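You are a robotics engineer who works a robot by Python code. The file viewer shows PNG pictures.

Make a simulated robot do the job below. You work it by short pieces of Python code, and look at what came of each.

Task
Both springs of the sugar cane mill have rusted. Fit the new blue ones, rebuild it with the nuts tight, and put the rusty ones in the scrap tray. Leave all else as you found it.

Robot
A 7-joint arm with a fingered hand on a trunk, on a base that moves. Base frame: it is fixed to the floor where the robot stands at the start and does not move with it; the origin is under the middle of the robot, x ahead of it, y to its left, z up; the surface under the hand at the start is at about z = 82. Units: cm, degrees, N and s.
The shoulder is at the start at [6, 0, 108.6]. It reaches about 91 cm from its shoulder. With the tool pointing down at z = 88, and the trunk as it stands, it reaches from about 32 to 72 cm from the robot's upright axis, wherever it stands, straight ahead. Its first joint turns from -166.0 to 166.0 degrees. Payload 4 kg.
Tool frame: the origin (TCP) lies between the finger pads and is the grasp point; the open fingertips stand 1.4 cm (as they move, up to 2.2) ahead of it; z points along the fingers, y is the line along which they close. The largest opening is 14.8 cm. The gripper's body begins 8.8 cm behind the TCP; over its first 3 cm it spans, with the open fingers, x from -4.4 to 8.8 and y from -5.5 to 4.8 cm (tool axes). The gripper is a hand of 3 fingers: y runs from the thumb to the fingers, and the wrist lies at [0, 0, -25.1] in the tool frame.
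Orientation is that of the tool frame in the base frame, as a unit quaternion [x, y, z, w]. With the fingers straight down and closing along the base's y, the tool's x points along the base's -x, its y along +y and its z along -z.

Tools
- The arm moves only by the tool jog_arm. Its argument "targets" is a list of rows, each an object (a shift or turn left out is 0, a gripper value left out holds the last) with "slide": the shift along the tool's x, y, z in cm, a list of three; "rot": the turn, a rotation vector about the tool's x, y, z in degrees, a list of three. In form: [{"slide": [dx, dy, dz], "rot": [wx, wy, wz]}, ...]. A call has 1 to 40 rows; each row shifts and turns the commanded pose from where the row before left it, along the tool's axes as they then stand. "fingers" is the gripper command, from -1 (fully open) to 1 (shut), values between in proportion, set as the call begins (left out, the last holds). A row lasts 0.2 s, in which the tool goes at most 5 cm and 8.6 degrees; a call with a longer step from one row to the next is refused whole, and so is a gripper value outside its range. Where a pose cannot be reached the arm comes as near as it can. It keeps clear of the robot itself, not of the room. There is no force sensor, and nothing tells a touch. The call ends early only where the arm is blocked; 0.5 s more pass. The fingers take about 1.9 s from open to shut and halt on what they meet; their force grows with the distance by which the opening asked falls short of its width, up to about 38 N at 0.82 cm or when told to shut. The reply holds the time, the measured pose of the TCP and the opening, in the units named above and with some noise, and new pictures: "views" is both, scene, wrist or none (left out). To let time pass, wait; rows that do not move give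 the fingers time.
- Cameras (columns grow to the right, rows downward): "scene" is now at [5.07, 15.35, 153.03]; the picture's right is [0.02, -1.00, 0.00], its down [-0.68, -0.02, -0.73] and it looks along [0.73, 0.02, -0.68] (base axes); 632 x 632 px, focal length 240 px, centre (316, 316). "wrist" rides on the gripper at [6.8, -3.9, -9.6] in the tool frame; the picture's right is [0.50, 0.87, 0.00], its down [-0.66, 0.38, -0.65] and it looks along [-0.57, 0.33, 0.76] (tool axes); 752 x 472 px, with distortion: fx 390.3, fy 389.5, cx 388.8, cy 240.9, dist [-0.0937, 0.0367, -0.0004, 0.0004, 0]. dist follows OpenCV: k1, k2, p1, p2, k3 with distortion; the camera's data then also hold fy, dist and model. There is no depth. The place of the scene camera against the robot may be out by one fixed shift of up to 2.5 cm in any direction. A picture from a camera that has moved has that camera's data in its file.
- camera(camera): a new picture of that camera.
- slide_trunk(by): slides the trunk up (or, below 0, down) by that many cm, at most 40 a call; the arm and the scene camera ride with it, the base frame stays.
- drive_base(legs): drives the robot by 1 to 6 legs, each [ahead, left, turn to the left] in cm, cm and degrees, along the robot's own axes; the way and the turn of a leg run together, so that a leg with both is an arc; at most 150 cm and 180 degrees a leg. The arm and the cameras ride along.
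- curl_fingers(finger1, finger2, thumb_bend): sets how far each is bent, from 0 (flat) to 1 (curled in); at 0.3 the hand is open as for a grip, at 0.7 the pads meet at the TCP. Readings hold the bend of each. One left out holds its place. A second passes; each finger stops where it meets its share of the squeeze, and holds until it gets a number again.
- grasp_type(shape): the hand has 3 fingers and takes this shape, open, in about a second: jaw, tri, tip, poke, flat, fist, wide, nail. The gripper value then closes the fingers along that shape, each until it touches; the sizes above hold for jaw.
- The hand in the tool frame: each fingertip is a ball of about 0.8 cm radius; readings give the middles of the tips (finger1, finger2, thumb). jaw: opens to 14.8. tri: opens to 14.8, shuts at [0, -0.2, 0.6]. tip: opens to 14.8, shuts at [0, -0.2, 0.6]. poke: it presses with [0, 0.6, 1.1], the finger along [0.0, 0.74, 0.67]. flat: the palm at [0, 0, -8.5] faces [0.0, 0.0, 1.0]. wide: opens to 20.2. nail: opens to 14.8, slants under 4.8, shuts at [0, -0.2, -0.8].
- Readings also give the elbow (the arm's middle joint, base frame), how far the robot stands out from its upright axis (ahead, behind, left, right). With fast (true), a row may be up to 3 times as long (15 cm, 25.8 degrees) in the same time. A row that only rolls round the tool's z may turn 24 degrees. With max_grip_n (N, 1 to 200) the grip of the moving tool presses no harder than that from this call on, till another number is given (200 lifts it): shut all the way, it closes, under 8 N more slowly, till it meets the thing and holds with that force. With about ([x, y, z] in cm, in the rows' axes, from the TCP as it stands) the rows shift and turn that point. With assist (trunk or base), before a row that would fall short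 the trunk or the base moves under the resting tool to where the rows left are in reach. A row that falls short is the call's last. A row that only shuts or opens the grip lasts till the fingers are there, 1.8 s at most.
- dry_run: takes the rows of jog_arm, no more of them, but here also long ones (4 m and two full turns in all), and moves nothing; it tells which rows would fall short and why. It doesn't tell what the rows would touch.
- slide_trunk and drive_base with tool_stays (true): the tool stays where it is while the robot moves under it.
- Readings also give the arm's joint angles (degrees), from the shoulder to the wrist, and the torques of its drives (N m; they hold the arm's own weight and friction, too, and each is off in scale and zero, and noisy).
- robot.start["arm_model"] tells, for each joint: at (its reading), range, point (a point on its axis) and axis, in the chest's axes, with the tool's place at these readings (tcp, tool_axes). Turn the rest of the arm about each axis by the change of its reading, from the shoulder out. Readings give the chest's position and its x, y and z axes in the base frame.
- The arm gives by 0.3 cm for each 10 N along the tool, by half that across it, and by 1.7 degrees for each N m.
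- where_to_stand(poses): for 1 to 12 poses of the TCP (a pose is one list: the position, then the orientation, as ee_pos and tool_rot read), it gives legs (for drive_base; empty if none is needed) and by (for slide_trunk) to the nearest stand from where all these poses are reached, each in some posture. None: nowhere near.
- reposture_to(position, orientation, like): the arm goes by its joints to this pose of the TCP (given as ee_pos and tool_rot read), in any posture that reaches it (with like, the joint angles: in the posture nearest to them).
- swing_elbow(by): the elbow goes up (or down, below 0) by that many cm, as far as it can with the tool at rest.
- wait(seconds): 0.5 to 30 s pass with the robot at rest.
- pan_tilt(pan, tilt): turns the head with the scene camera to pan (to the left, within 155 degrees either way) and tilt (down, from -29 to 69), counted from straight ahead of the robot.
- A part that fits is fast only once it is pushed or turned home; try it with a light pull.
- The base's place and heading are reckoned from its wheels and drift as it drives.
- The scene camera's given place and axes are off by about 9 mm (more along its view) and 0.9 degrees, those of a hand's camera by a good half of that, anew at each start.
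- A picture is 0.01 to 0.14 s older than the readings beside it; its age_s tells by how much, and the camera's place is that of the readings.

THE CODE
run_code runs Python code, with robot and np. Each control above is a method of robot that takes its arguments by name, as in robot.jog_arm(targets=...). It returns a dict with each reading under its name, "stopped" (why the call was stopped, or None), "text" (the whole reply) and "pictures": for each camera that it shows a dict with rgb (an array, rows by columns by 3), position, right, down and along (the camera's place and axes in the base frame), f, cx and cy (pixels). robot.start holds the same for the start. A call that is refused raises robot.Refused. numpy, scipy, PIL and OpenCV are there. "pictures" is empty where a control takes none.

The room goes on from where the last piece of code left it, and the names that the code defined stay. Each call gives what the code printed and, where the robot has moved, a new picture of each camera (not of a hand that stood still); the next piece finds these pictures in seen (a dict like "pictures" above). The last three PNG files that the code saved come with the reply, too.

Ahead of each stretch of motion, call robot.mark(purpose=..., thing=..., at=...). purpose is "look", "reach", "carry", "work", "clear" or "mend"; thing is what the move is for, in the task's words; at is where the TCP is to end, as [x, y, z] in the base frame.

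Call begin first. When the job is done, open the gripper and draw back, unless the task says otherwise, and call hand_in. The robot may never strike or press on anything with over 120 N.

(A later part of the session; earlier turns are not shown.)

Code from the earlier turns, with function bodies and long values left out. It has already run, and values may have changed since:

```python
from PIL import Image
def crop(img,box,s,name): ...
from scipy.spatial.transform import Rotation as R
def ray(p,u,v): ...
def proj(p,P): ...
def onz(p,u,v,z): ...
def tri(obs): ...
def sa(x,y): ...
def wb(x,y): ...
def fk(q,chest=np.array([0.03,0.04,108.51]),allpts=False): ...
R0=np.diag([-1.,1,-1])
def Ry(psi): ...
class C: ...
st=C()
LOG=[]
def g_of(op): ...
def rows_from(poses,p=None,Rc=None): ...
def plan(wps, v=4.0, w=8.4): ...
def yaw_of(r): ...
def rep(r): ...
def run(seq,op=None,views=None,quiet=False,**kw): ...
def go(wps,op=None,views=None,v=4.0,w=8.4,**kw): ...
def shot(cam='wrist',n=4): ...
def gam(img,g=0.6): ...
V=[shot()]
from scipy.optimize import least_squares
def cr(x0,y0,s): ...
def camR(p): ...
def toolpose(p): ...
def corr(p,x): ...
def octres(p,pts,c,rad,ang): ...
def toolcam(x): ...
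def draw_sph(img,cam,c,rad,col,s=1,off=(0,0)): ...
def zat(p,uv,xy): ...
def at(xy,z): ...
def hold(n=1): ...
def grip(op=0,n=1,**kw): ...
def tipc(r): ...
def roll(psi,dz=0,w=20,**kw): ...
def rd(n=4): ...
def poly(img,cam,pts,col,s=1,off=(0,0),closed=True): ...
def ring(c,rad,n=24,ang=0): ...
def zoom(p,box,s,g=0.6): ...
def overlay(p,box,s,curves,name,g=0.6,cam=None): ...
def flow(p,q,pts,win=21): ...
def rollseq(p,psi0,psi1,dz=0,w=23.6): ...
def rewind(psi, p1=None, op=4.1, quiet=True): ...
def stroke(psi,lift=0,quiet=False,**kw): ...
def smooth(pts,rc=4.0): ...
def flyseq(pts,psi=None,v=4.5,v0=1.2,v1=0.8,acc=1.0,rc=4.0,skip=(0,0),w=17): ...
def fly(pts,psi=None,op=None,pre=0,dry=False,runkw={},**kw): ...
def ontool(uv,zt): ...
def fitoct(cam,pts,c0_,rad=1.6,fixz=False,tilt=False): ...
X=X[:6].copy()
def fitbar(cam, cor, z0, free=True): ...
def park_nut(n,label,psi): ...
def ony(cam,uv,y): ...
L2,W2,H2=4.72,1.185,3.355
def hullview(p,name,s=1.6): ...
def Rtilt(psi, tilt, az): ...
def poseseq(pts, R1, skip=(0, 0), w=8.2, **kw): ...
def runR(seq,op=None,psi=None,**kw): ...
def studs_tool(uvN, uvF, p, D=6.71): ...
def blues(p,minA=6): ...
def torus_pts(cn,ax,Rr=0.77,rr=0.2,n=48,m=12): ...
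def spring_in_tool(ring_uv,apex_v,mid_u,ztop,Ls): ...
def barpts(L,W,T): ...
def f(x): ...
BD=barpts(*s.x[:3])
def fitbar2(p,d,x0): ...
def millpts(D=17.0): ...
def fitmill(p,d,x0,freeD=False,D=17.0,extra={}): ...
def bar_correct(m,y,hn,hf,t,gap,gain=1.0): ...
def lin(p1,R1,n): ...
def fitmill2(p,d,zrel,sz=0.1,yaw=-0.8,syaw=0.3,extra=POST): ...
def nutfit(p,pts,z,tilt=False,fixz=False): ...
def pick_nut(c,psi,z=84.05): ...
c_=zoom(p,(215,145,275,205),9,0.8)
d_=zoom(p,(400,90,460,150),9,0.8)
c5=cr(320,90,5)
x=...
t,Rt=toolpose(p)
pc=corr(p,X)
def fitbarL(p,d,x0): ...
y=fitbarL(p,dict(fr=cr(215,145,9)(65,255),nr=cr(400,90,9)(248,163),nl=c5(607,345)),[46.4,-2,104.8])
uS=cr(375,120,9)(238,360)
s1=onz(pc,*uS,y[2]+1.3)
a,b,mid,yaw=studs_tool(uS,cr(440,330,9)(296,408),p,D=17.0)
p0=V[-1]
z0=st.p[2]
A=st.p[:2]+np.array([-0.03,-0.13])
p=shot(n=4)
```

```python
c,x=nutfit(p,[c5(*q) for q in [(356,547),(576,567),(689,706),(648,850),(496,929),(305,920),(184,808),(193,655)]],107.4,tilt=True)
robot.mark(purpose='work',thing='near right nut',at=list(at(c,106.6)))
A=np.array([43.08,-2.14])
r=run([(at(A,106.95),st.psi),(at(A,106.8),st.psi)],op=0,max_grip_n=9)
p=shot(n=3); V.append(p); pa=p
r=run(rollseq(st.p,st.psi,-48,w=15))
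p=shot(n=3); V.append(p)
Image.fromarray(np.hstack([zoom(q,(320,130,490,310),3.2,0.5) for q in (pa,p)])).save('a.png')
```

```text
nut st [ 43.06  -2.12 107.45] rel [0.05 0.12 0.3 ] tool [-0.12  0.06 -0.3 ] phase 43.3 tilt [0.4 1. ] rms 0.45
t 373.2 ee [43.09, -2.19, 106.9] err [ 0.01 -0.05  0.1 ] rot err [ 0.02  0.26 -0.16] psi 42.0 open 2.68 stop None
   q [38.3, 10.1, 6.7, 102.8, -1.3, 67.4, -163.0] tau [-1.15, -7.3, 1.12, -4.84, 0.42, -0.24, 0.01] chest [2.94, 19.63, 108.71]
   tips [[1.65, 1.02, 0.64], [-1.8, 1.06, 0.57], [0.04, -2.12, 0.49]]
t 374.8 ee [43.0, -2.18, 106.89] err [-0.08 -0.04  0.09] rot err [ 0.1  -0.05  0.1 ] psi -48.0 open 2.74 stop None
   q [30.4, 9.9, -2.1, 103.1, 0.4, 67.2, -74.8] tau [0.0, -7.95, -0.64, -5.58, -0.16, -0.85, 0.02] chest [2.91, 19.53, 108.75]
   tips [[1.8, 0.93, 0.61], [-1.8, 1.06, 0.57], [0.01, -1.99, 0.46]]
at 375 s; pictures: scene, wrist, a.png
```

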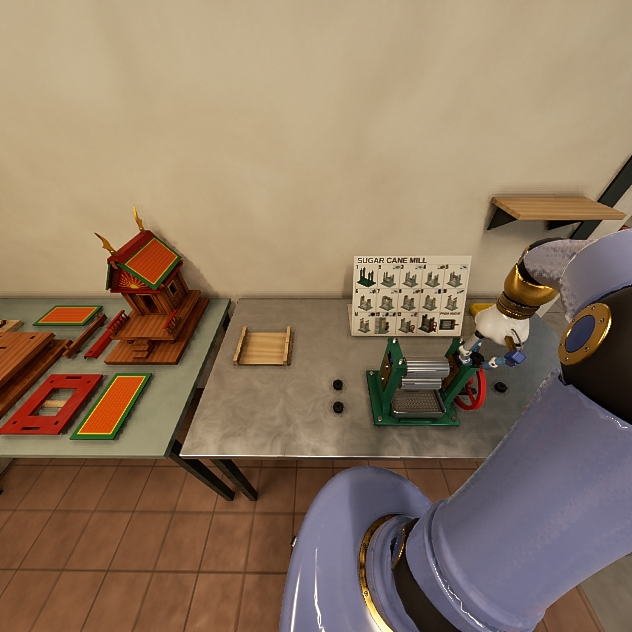

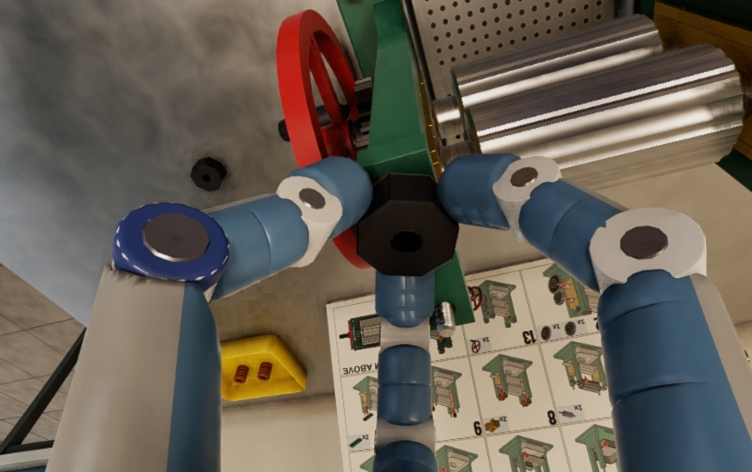

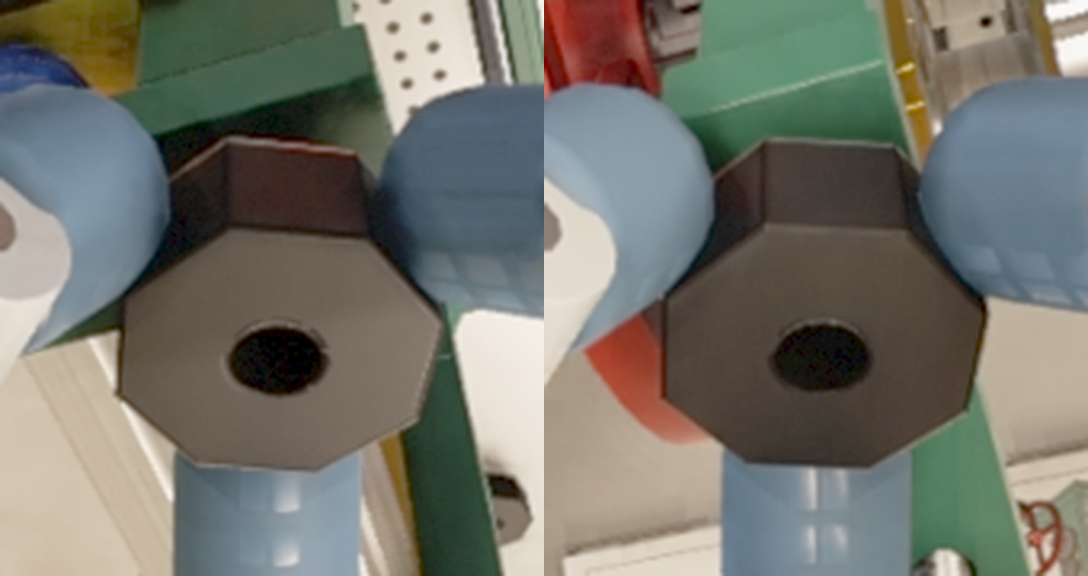

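```python
r=run(rollseq(st.p,st.psi,-288))
pa=shot(n=3); V.append(pa)
TURN={'NR':330}
r=rewind(42,at(A,106.75),op=4.2,quiet=False)
p=shot(n=3); V.append(p)
Image.fromarray(np.hstack([zoom(q,(320,130,490,310),3.2,0.5) for q in (pa,p)])).save('a.png')
Image.fromarray(zoom(p,(320,90,510,300),5,0.5)).save('b.png')
```

```text
t 377.5 ee [43.26, -2.18, 106.9] err [ 0.18 -0.04  0.1 ] rot err [-0.16  0.03 -0.14] psi -288.0 open 2.76 stop None
   q [8.2, 11.0, -27.4, 103.1, 5.4, 67.2, 160.7] tau [-1.02, -7.8, 0.02, -5.08, 0.45, 0.37, 0.09] chest [2.95, 19.48, 108.75]
   tips [[1.68, 1.07, 0.63], [-1.86, 1.13, 0.51], [0.01, -1.99, 0.46]]
t 381.9 ee [43.22, -2.14, 106.77] err [0.14 0.   0.02] rot err [-0.02  0.36 -0.06] psi 42.0 open 4.31 stop None
   q [35.9, 10.2, 4.2, 103.1, -1.0, 67.0, -163.3] tau [0.01, -10.45, -0.1, -5.84, -0.01, -0.11, 0.07] chest [2.97, 19.64, 108.65]
   tips [[2.51, 1.45, 0.65], [-2.5, 1.48, 0.59], [-0.06, -2.82, 0.45]]
at 382 s; pictures: scene, wrist, a.png, b.png
```

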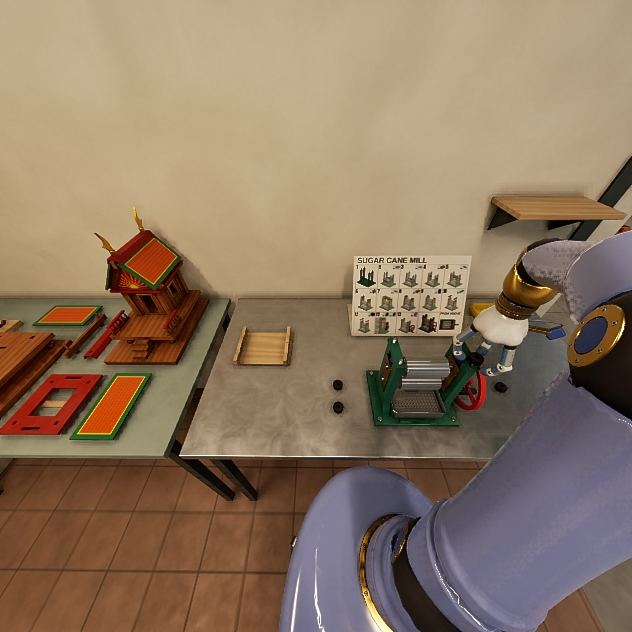

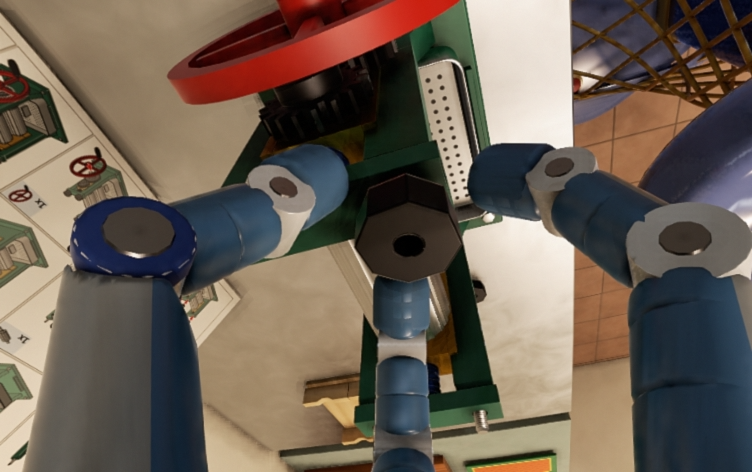

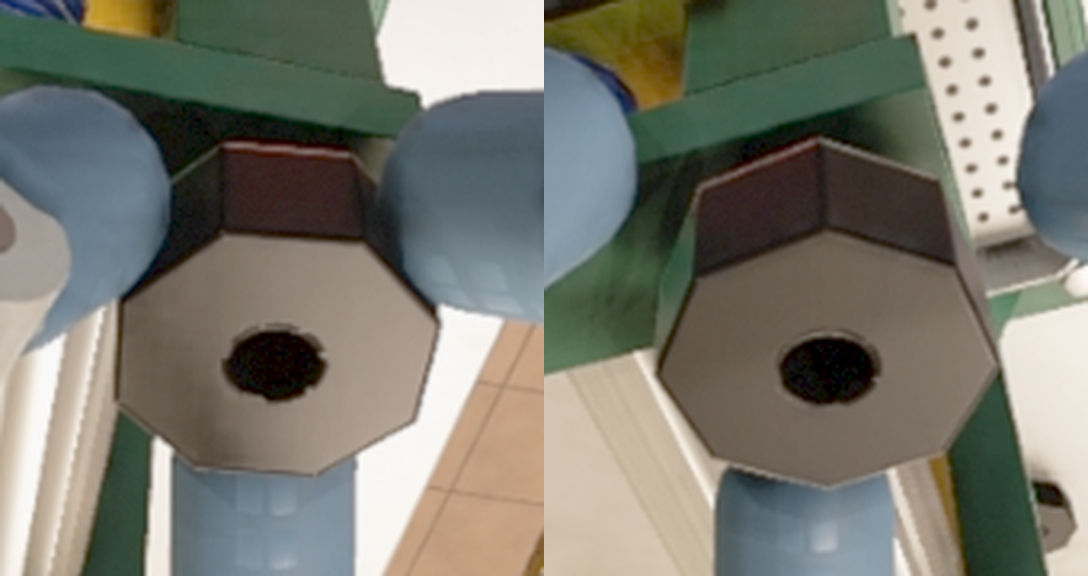

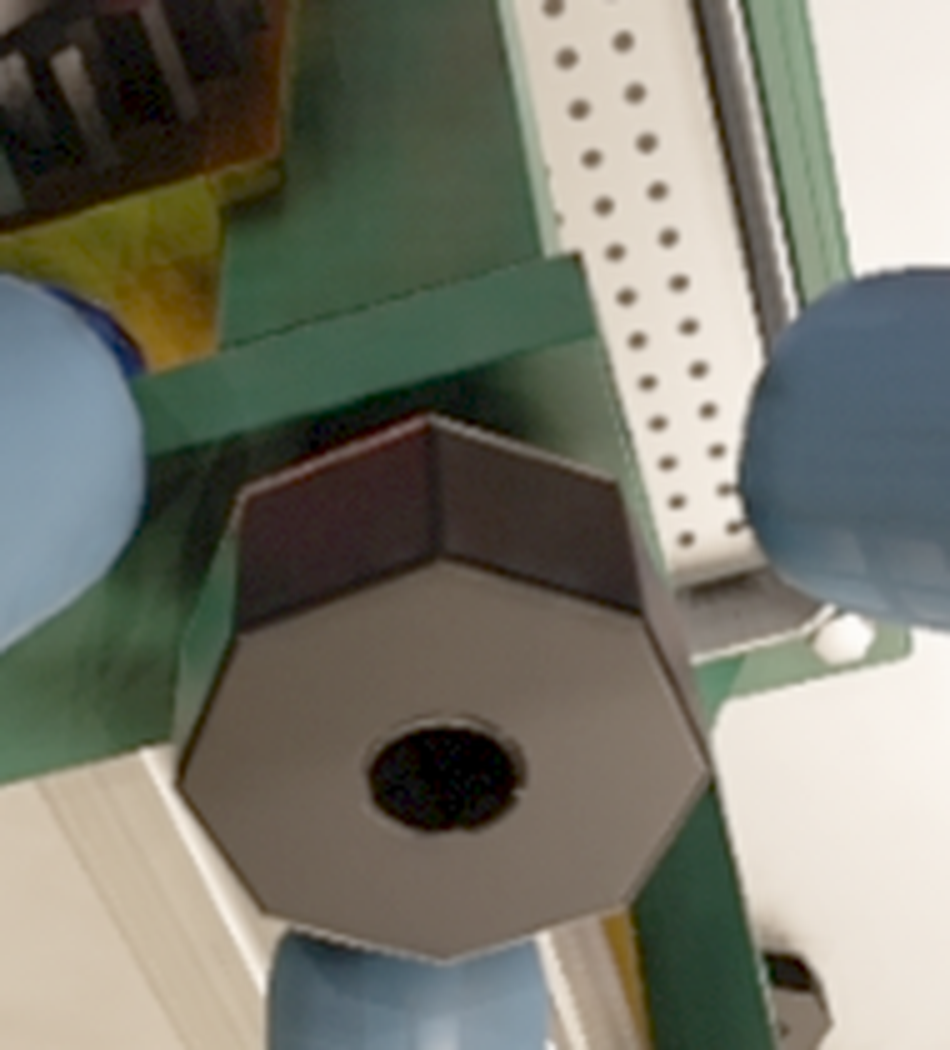

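```python
p=V[-1]
c,x=nutfit(p,[c5(*q) for q in [(437,555),(642,613),(712,772),(632,908),(446,963),(265,912),(178,783),(238,636)]],107.2,tilt=True)
c,x=nutfit(p,[c5(*q) for q in [(437,555),(642,613),(712,772),(632,908),(446,963),(265,912),(178,783),(238,636)]],107.2)
print([ (i,V[i]['read']['time_s']) for i in range(len(V)-6,len(V))])
ims=[zoom(V[i],(395,120,470,260),4.5,0.5) for i in (-5,-4,-1)]
Image.fromarray(np.hstack(ims)).save('a.png')
ims=[zoom(V[i],(440,360,515,440),4.5,0.5) for i in (-5,-4,-1)]
Image.fromarray(np.hstack(ims)).save('b.png')
```

```text
nut st [ 43.04  -2.08 107.33] rel [-0.04  0.06  0.58] tool [-0.01  0.07 -0.57] phase 30.0 tilt [0.6 1.2] rms 0.59
nut st [ 43.04  -2.09 107.34] rel [-0.04  0.05  0.59] tool [-0.    0.07 -0.59] phase 29.6 tilt [0. 0.] rms 0.68
[(100, 370.7), (101, 372.5), (102, 373.2), (103, 374.8), (104, 377.5), (105, 381.9)]
at 382 s; pictures: a.png, b.png
```

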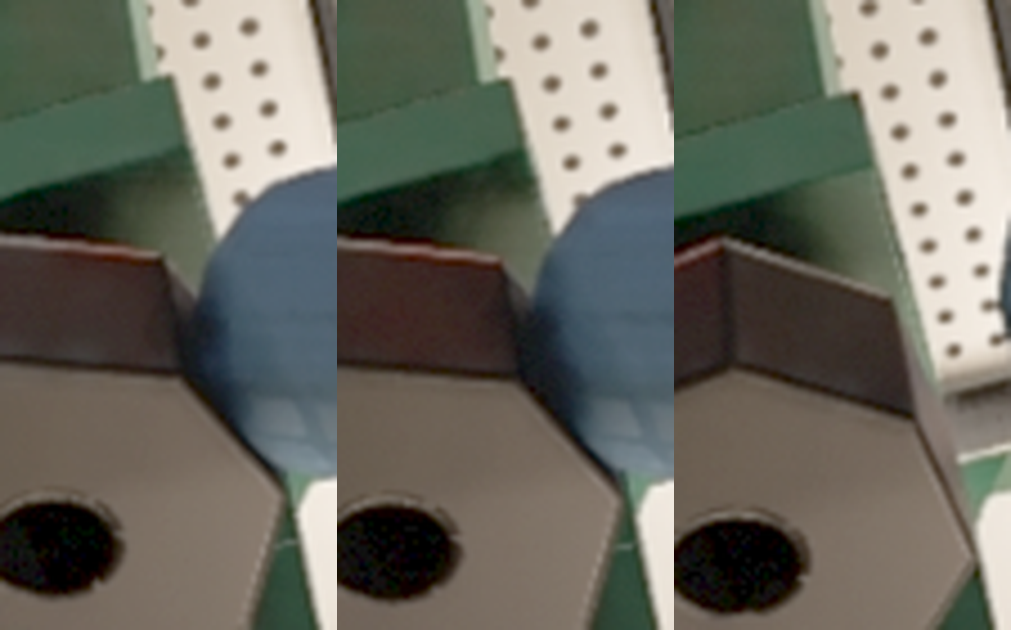

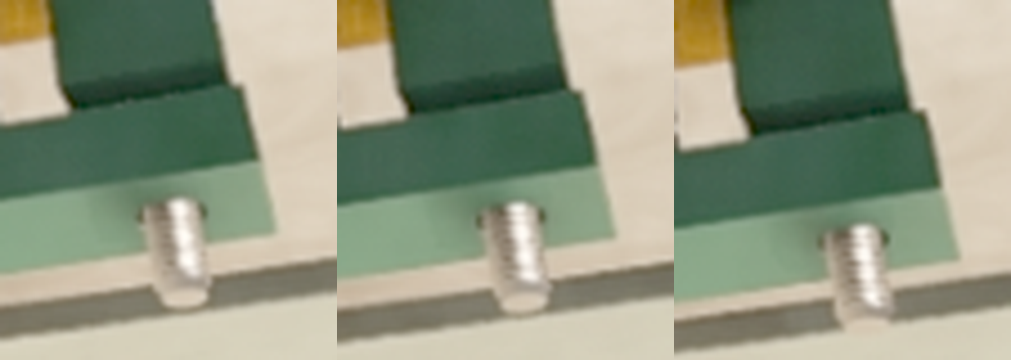

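```python
def cw(psi,push=0.1,g=10,quiet=False,w=23.6):
    d=st.psi-psi
    seq=hold(1); p1=st.p-[0,0,push]
    if push: seq+=[(p1,st.psi)]
    seq+=rollseq(p1,st.psi,psi,w=w)
    r=run(seq,op=0,quiet=quiet,max_grip_n=g); return r
r=cw(-288,0.1); TURN['NR']+=330
pa=shot(n=3); V.append(pa)
r=rewind(42,None,op=4.2,quiet=False)
p=shot(n=4); V.append(p)
Image.fromarray(np.hstack([zoom(q,(320,130,490,310),3.2,0.5) for q in (pa,p)])).save('a.png')
Image.fromarray(zoom(p,(320,90,510,300),5,0.5)).save('b.png')
```

```text
t 386.4 ee [43.26, -1.94, 106.57] err [ 0.18  0.2  -0.08] rot err [ 0.32 -0.05 -0.39] psi -288.0 open 2.82 stop None
   q [6.1, 11.4, -30.0, 103.5, 6.5, 66.8, 160.2] tau [0.15, -10.28, -1.4, -6.89, -0.2, -0.04, 0.03] chest [2.98, 19.65, 108.65]
   tips [[1.77, 0.94, 0.67], [-1.78, 0.97, 0.44], [-0.01, -1.94, 0.51]]
t 390.6 ee [43.26, -1.99, 106.59] err [ 0.18  0.15 -0.06] rot err [ 0.05  0.51 -0.16] psi 42.0 open 4.25 stop None
   q [34.7, 10.3, 2.9, 103.1, -0.7, 67.0, -163.5] tau [-0.18, -10.4, -0.29, -5.86, -0.01, -0.11, 0.07] chest [2.97, 19.65, 108.65]
   tips [[2.47, 1.44, 0.53], [-2.51, 1.4, 0.65], [-0.04, -2.87, 0.55]]
at 391 s; pictures: scene, wrist, a.png, b.png
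```

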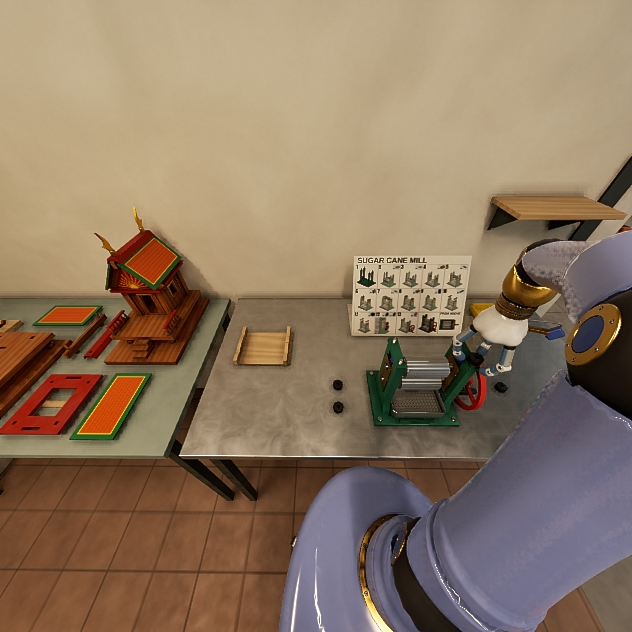

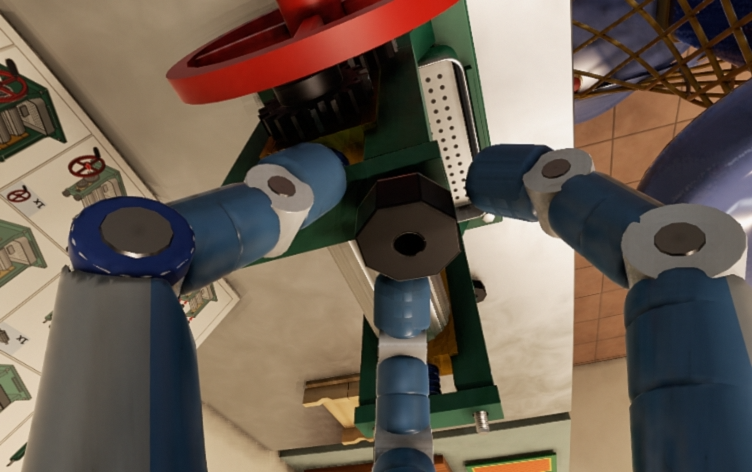

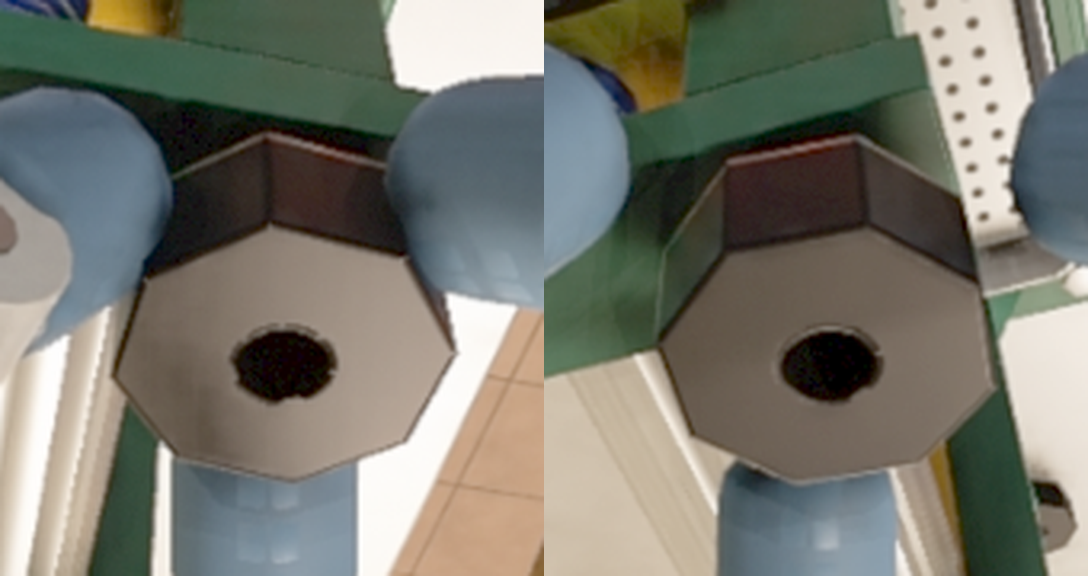

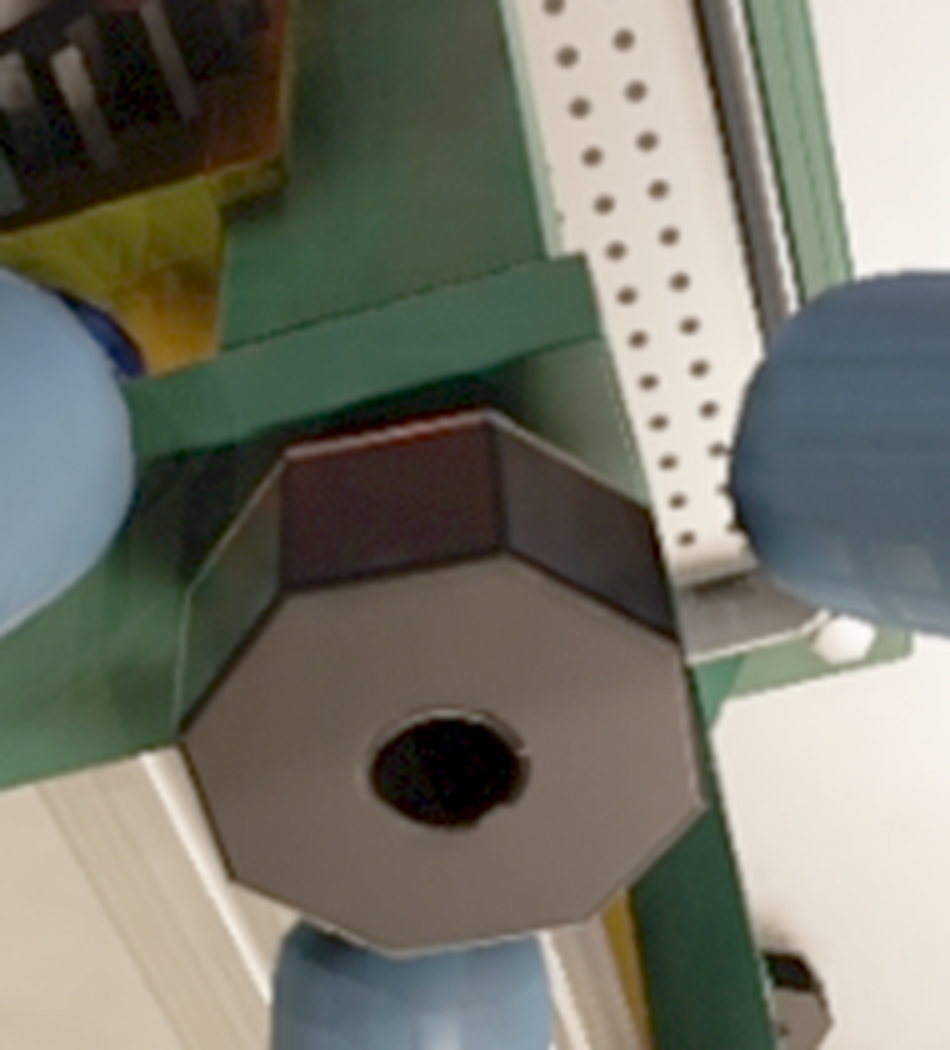

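```python
p=V[-1]
c,x=nutfit(p,[c5(*q) for q in [(505,549),(680,641),(706,803),(588,921),(394,956),(232,880),(181,740),(283,591)]],107.2,tilt=True)
print(flow(V[105],p,[c5(580,255),c5(215,205),c5(445,775),(482,425),c5(655,190)],15))
def nuth(p,uvhole,uvK,zK=103.66,ax=None):
    pc=corr(p,X); t,_=toolpose(p); dz=t[2]-p['cmd'][0][2]
    K=onz(pc,*uvK,zK+dz); o,d=ray(pc,*uvhole)
    if ax is None: return onz(pc,*uvhole,zK+dz+2.46)-K
    s=((K+ax-o)[:2]@d[:2])/(d[:2]@d[:2]); P=o+d*s
    return P[2]-K[2]-2.46, (P-K-ax)[:2]
ax=nuth(V[100],uS,c5(528,41)); print(ax)
print('on',nuth(V[101],c5(434,757),c5(567,235),ax=ax))
print('1',nuth(V[105],c5(446,776),c5(581,254),ax=ax))
print('2',nuth(p,c5(449,769),c5(585,254),ax=ax))
```

```text
nut st [ 43.02  -2.11 107.2 ] rel [-0.06  0.03  0.55] tool [ 0.03  0.07 -0.55] phase 17.6 tilt [ 0.4 -0.5] rms 0.44
[[ 0.71 -0.06]
 [-0.08  0.06]
 [ 1.41  0.79]
 [ 0.49  0.49]
 [ 0.17 -0.27]]
[1.49 1.18 2.46]
on (np.float64(1.3501461502128018), array([-0.02,  0.  ]))
1 (np.float64(1.194791719943603), array([-0.01,  0.  ]))
2 (np.float64(1.0835265273178374), array([-0.02,  0.  ]))
at 391 s; pictures: none, as the robot has not moved
```

```python
Image.fromarray(zoom(V[3],(300,90,520,300),4.5,0.5)).save('a.png')
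Image.fromarray(zoom(V[17],(300,60,520,270),4.5,0.5)).save('b.png')
for r_ in LOG[:40]:
    print(r_['time_s'],r_['joint angles'][6],r_['joint torques'][6],r_['opening'])
```

```text
2.9 1.0 -0.02 4.99
5.5 87.1 -0.02 4.99
8.0 164.2 0.0 4.99
9.1 165.8 0.07 4.25
10.6 165.8 0.04 2.81
12.2 76.3 -0.04 2.83
15.4 -162.5 -0.07 2.81
16.8 -162.5 0.0 2.81
21.3 166.2 -0.01 4.18
25.8 -162.5 -0.03 2.71
30.3 166.4 -0.03 4.1
34.8 -162.1 0.0 2.67
39.2 166.2 0.02 4.21
43.7 -162.1 0.0 2.86
48.2 166.6 0.02 4.15
52.9 -162.5 0.0 2.63
53.4 -162.5 0.03 2.62
56.4 -65.1 -0.04 2.16
57.5 -66.1 -0.05 2.1
58.6 -66.2 -0.02 2.52
60.3 -66.3 0.01 6.31
63.7 125.4 -0.04 4.2
64.8 137.6 -0.04 4.2
69.1 -155.2 -0.03 2.58
73.6 137.9 -0.03 4.03
77.4 -154.4 0.02 2.41
81.9 138.4 -0.01 4.15
86.4 -154.6 -0.03 2.74
90.9 138.3 -0.04 4.14
95.4 -155.0 0.0 2.68
98.9 34.7 -0.03 4.11
101.4 -83.5 0.03 2.76
101.9 -83.4 0.07 2.77
102.5 -83.1 0.05 2.77
105.6 -89.6 -0.02 2.76
106.3 -90.2 0.03 2.75
107.7 -90.1 0.01 4.55
110.7 -98.2 -0.02 5.1
112.0 -100.1 0.03 5.1
113.5 -100.0 0.02 2.91
at 391 s; pictures: a.png, b.png
```

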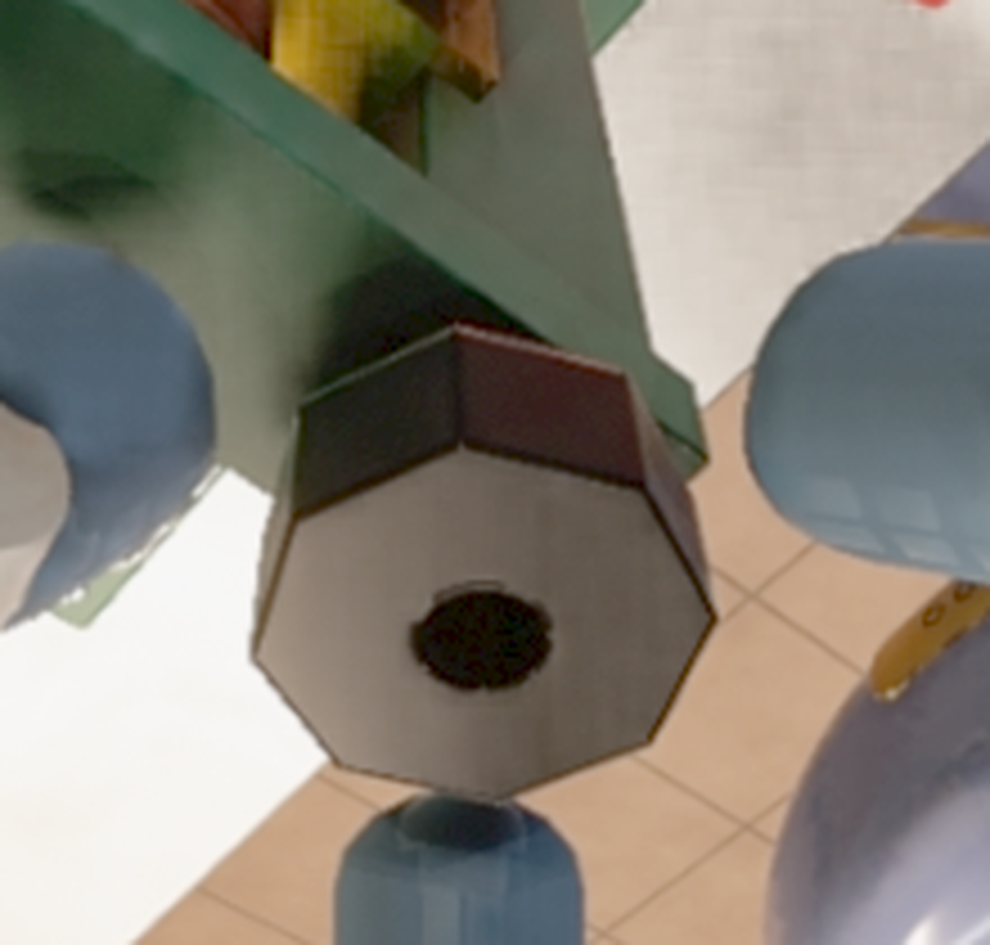

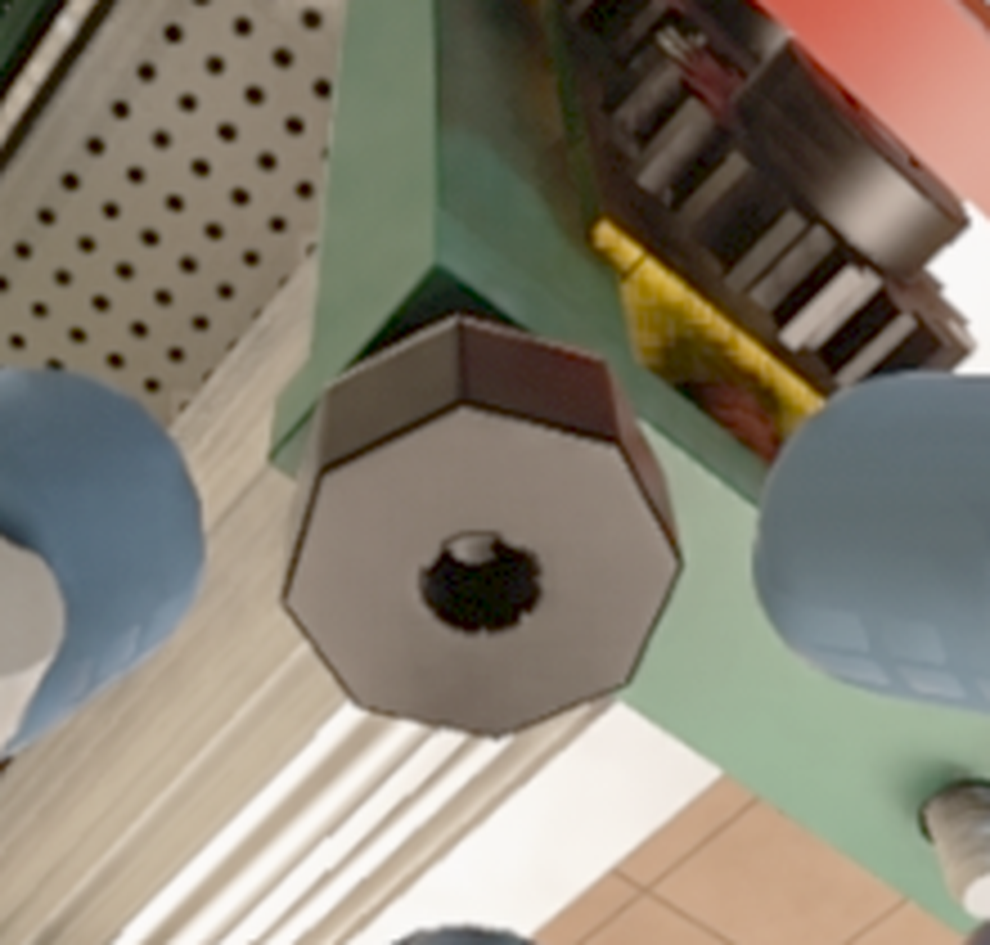

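```python
c45=cr(300,90,4.5)
q=V[3]
Rm=R.from_euler('z',-0.4,degrees=True)
print(nuth(q,c45(483,636),c45(692,383),zK=103.6,ax=Rm.apply([1.405,1.185,0])))
c_,x_=nutfit(q,[c45(*u) for u in [(462,446),(645,487),(717,618),(652,741),(497,801),(337,763),(253,656),(294,521)]],106.7,tilt=True)
q=V[17]; c46=cr(300,60,4.5)
c_,x_=nutfit(q,[c46(*u) for u in [(462,402),(616,441),(682,564),(627,684),(496,738),(362,709),(284,602),(321,470)]],106.7,tilt=True)
a,b,mid,yaw=studs_tool(c46(480,585),c46(985,895),q); print(a,b)
```

```text
(np.float64(0.7649487593810358), array([-0.01, -0.01]))
nut st [ 42.8   -1.91 106.84] rel [-0.02 -0.02 -0.01] tool [0.02 0.02 0.01] phase 44.3 tilt [-0.7 -1. ] rms 0.36
nut st [ 49.41  -1.87 106.69] rel [-0.17  0.05 -2.61] tool [-0.08  0.17  2.61] phase 44.9 tilt [0.9 0.8] rms 0.24
[-0.88  0.85 -4.19] [-7.59  0.5  -4.19]
at 391 s; pictures: none, as the robot has not moved
```

```python
r=cw(-288,0.1); TURN['NR']+=330
pa=shot(n=3); V.append(pa)
r=rewind(42,st.p-[0,0,0.1],op=4.2,quiet=False)
p=shot(n=4); V.append(p)
Image.fromarray(np.hstack([zoom(q,(320,130,490,310),3.2,0.5) for q in (pa,p)])).save('a.png')
Image.fromarray(zoom(p,(320,90,510,300),5,0.5)).save('b.png')
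```

```text
t 395.3 ee [43.09, -2.06, 106.42] err [ 0.01  0.08 -0.13] rot err [ 0.    0.   -0.39] psi -288.0 open 2.65 stop None
   q [7.7, 11.1, -28.0, 103.5, 5.7, 66.8, 160.9] tau [-0.56, -10.1, -0.68, -7.46, 0.2, -0.72, 0.05] chest [2.82, 19.57, 108.49]
   tips [[1.79, 1.05, 0.6], [-1.77, 0.96, 0.58], [-0.03, -2.05, 0.55]]
t 399.7 ee [43.23, -2.22, 106.49] err [ 0.15 -0.08  0.04] rot err [ 0.09  0.4  -0.06] psi 42.0 open 4.21 stop None
   q [35.9, 10.4, 4.2, 103.2, -1.0, 66.8, -163.4] tau [0.02, -10.43, -0.05, -5.94, -0.02, -0.11, 0.07] chest [2.84, 19.56, 108.5]
   tips [[2.56, 1.52, 0.55], [-2.63, 1.43, 0.56], [0.01, -2.95, 0.65]]
at 400 s; pictures: scene, wrist, a.png, b.png
```

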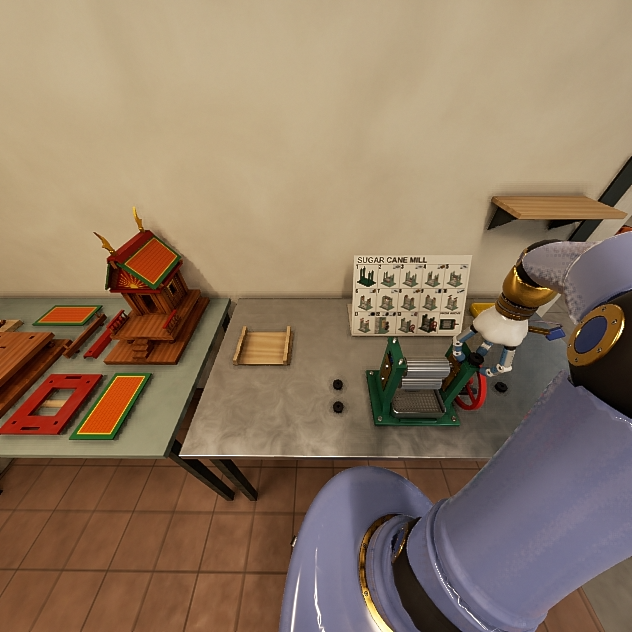

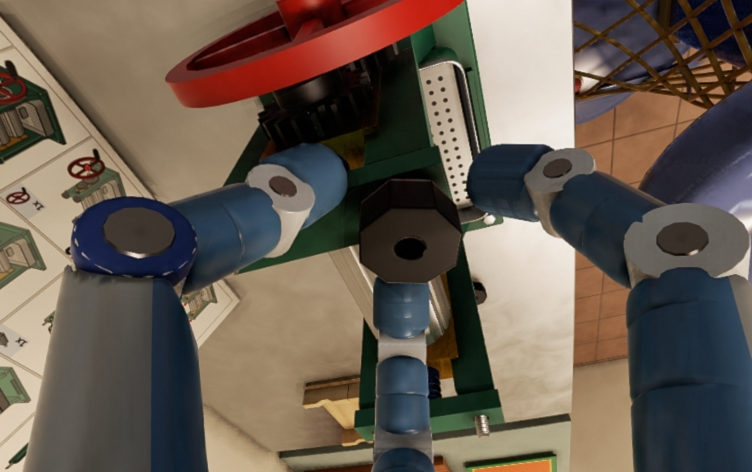

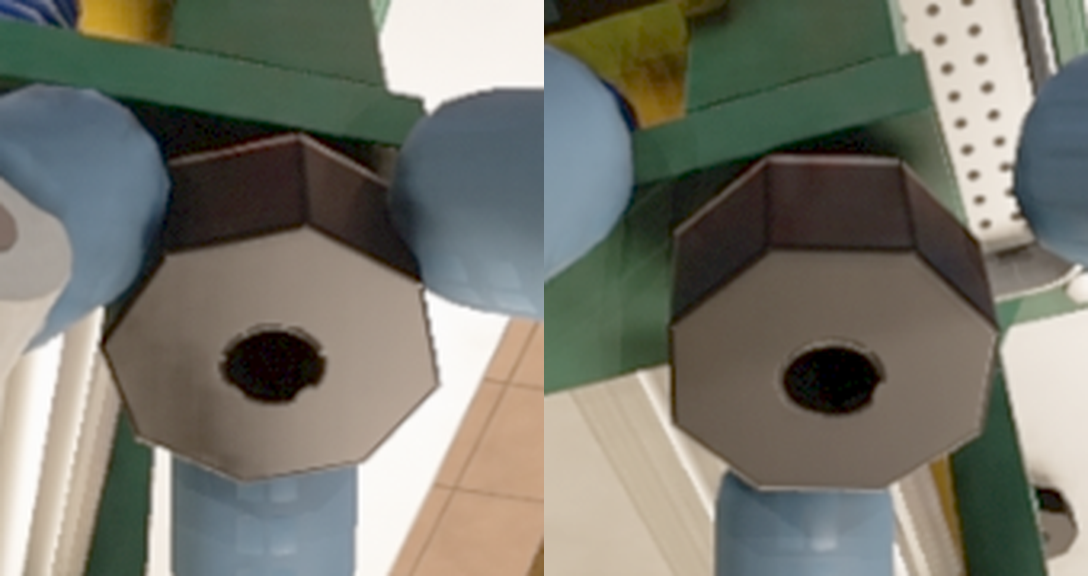

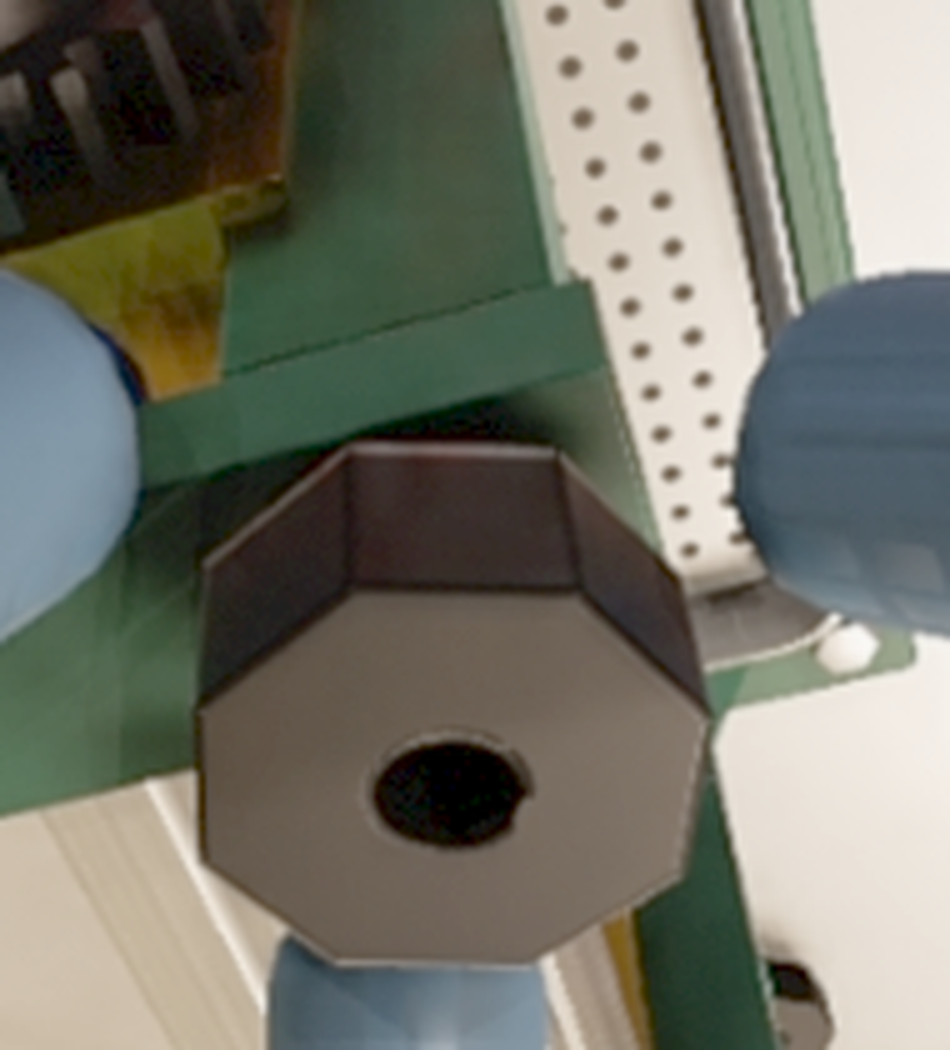

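```python
print('3',nuth(V[-1],c5(453,791),c5(590,279),ax=ax))
r=cw(-288,0.1); TURN['NR']+=330
pa=shot(n=3); V.append(pa)
Image.fromarray(np.hstack([zoom(q,(320,130,490,310),3.2,0.5) for q in (V[-2],pa)])).save('a.png')
```

```text
3 (np.float64(0.9823142816292085), array([-0.02,  0.  ]))
t 404.2 ee [43.23, -2.04, 106.3] err [ 0.15  0.1  -0.05] rot err [ 0.28  0.2  -0.39] psi -288.0 open 2.6 stop None
   q [5.7, 11.8, -30.5, 103.4, 6.7, 66.8, 159.9] tau [-0.86, -9.8, -0.47, -6.67, 0.38, 0.34, -0.05] chest [2.83, 19.54, 108.5]
   tips [[1.77, 1.02, 0.49], [-1.83, 1.01, 0.64], [0.11, -2.01, 0.47]]
at 404 s; pictures: scene, wrist, a.png
```

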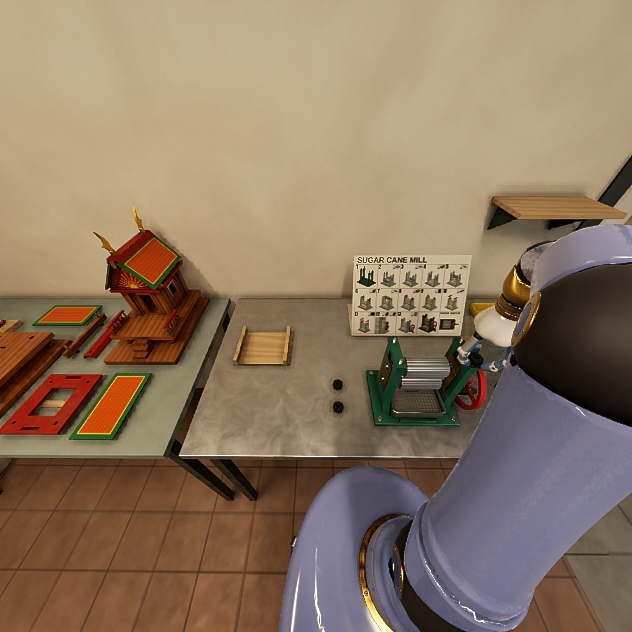

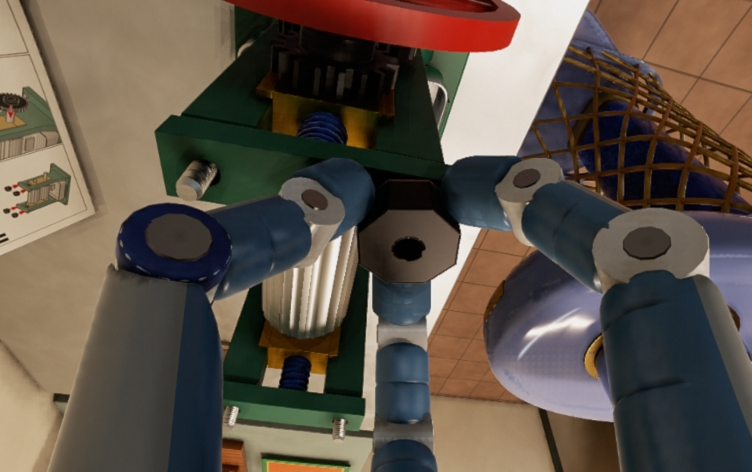

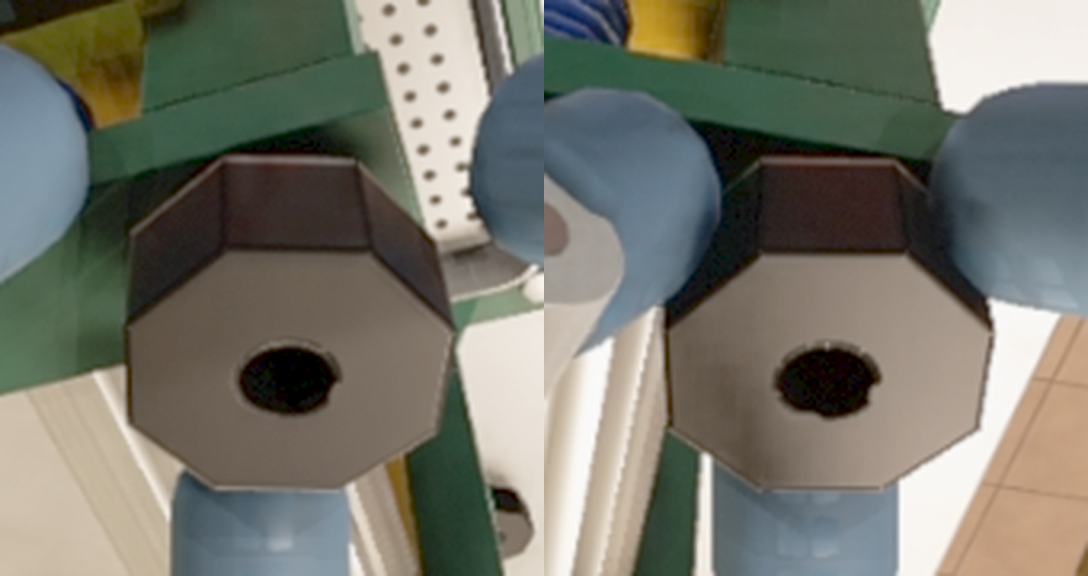

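```python
from scipy.ndimage import map_coordinates, gaussian_filter
from scipy.optimize import minimize
def autonut(p,zrel,xy=(0,0),phase=None,show=None,ret=False):
    # octagon of the nut's top, by edge strength; result relative to the TCP in base axes
    pc=corr(p,X); t,Rt=toolpose(p)
    g=np.log(p['rgb'].astype(float).mean(2)+6); gx=gaussian_filter(g,0.7,order=(0,1)); gy=gaussian_filter(g,0.7,order=(1,0))
    fr=np.linspace(0.1,0.9,12)
    def score(x):
        vs=proj(pc,ring(t+x[:3],1.6,8,x[3])); s=0
        for i in range(8):
            a,b=vs[i],vs[(i+1)%8]; e=b-a; n=np.array([e[1],-e[0]])/np.linalg.norm(e)
            q=a+fr[:,None]*e; co=[q[:,1],q[:,0]]
            v=map_coordinates(gx,co,order=1)*n[0]+map_coordinates(gy,co,order=1)*n[1]
            s+=np.sqrt(np.abs(v).mean()+1e-3)
        return -s
    c=[]
    phs=np.arange(0,45,3) if phase is None else phase+np.arange(-6,7,3)
    for ph in phs:
        for dx in np.arange(-0.2,0.21,0.1):
            for dy in np.arange(-0.2,0.21,0.1):
                for dz in (-0.15,0,0.15):
                    x=np.array([xy[0]+dx,xy[1]+dy,zrel+dz,ph]); c.append((score(x),tuple(x)))
    c.sort(); best=None
    for s,x in c[:4]:
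        x=np.array(x); r=minimize(score,x,method='Nelder-Mead',options=dict(initial_simplex=np.vstack([x,x+np.diag([.04,.04,.06,1.5])]),xatol=2e-3,fatol=1e-4))
        if best is None or r.fun<best.fun: best=r
    x=best.x; psi=np.degrees(np.arctan2((Rt@R0.T)[1,0],(Rt@R0.T)[0,0]))
    print('auto rel',np.round(x[:3],2),'st',np.round(x[:3]+p['cmd'][0],2),'phase',round(x[3]%45,1),'in hand',round((x[3]-psi)%45,1),'score',round(-best.fun,2))
    if show is not None:
        box=(320,130,490,310) if show is True else show
        big=zoom(p,box,3.2,0.5); poly(big,pc,ring(t+x[:3],1.6,8,x[3]),(255,0,0),3.2,box[:2]); return x,big
    return x
r=rewind(42,at(A,106.55),op=4.2,quiet=False)
p=shot(n=4); V.append(p)
ims=[]
for q,z in ((V[105],0.58),(V[107],0.55),(V[109],0.6),(V[110],0.6),(p,0.4)):
    x,im=autonut(q,z,show=True); ims.append(im)
Image.fromarray(np.hstack(ims[-2:])).save('a.png')
Image.fromarray(zoom(p,(320,90,510,300),5,0.5)).save('b.png')
```

```text
t 408.9 ee [43.24, -1.97, 106.5] err [ 0.16  0.17 -0.05] rot err [ 0.13  0.3  -0.16] psi 42.0 open 4.18 stop None
   q [34.3, 10.3, 2.3, 103.2, -0.5, 66.9, -163.8] tau [0.23, -10.5, -0.04, -5.76, 0.0, -0.1, 0.02] chest [2.84, 19.56, 108.5]
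   tips [[2.54, 1.47, 0.63], [-2.46, 1.37, 0.59], [0.02, -2.88, 0.56]]
auto rel [-0.06  0.03  0.67] st [ 43.02  -2.11 107.42] phase 29.2 in hand 32.2 score 4.99
auto rel [-0.06  0.03  0.62] st [ 43.02  -2.11 107.27] phase 17.1 in hand 20.1 score 5.05
auto rel [-0.06  0.09  0.74] st [ 43.02  -2.05 107.19] phase 1.1 in hand 4.1 score 5.02
auto rel [-0.06  0.08  0.72] st [ 43.02  -2.06 107.07] phase 34.3 in hand 7.6 score 5.44
auto rel [-0.02 -0.    0.54] st [ 43.06  -2.14 107.09] phase 34.9 in hand 38.0 score 4.97
at 409 s; pictures: scene, wrist, a.png, b.png
```

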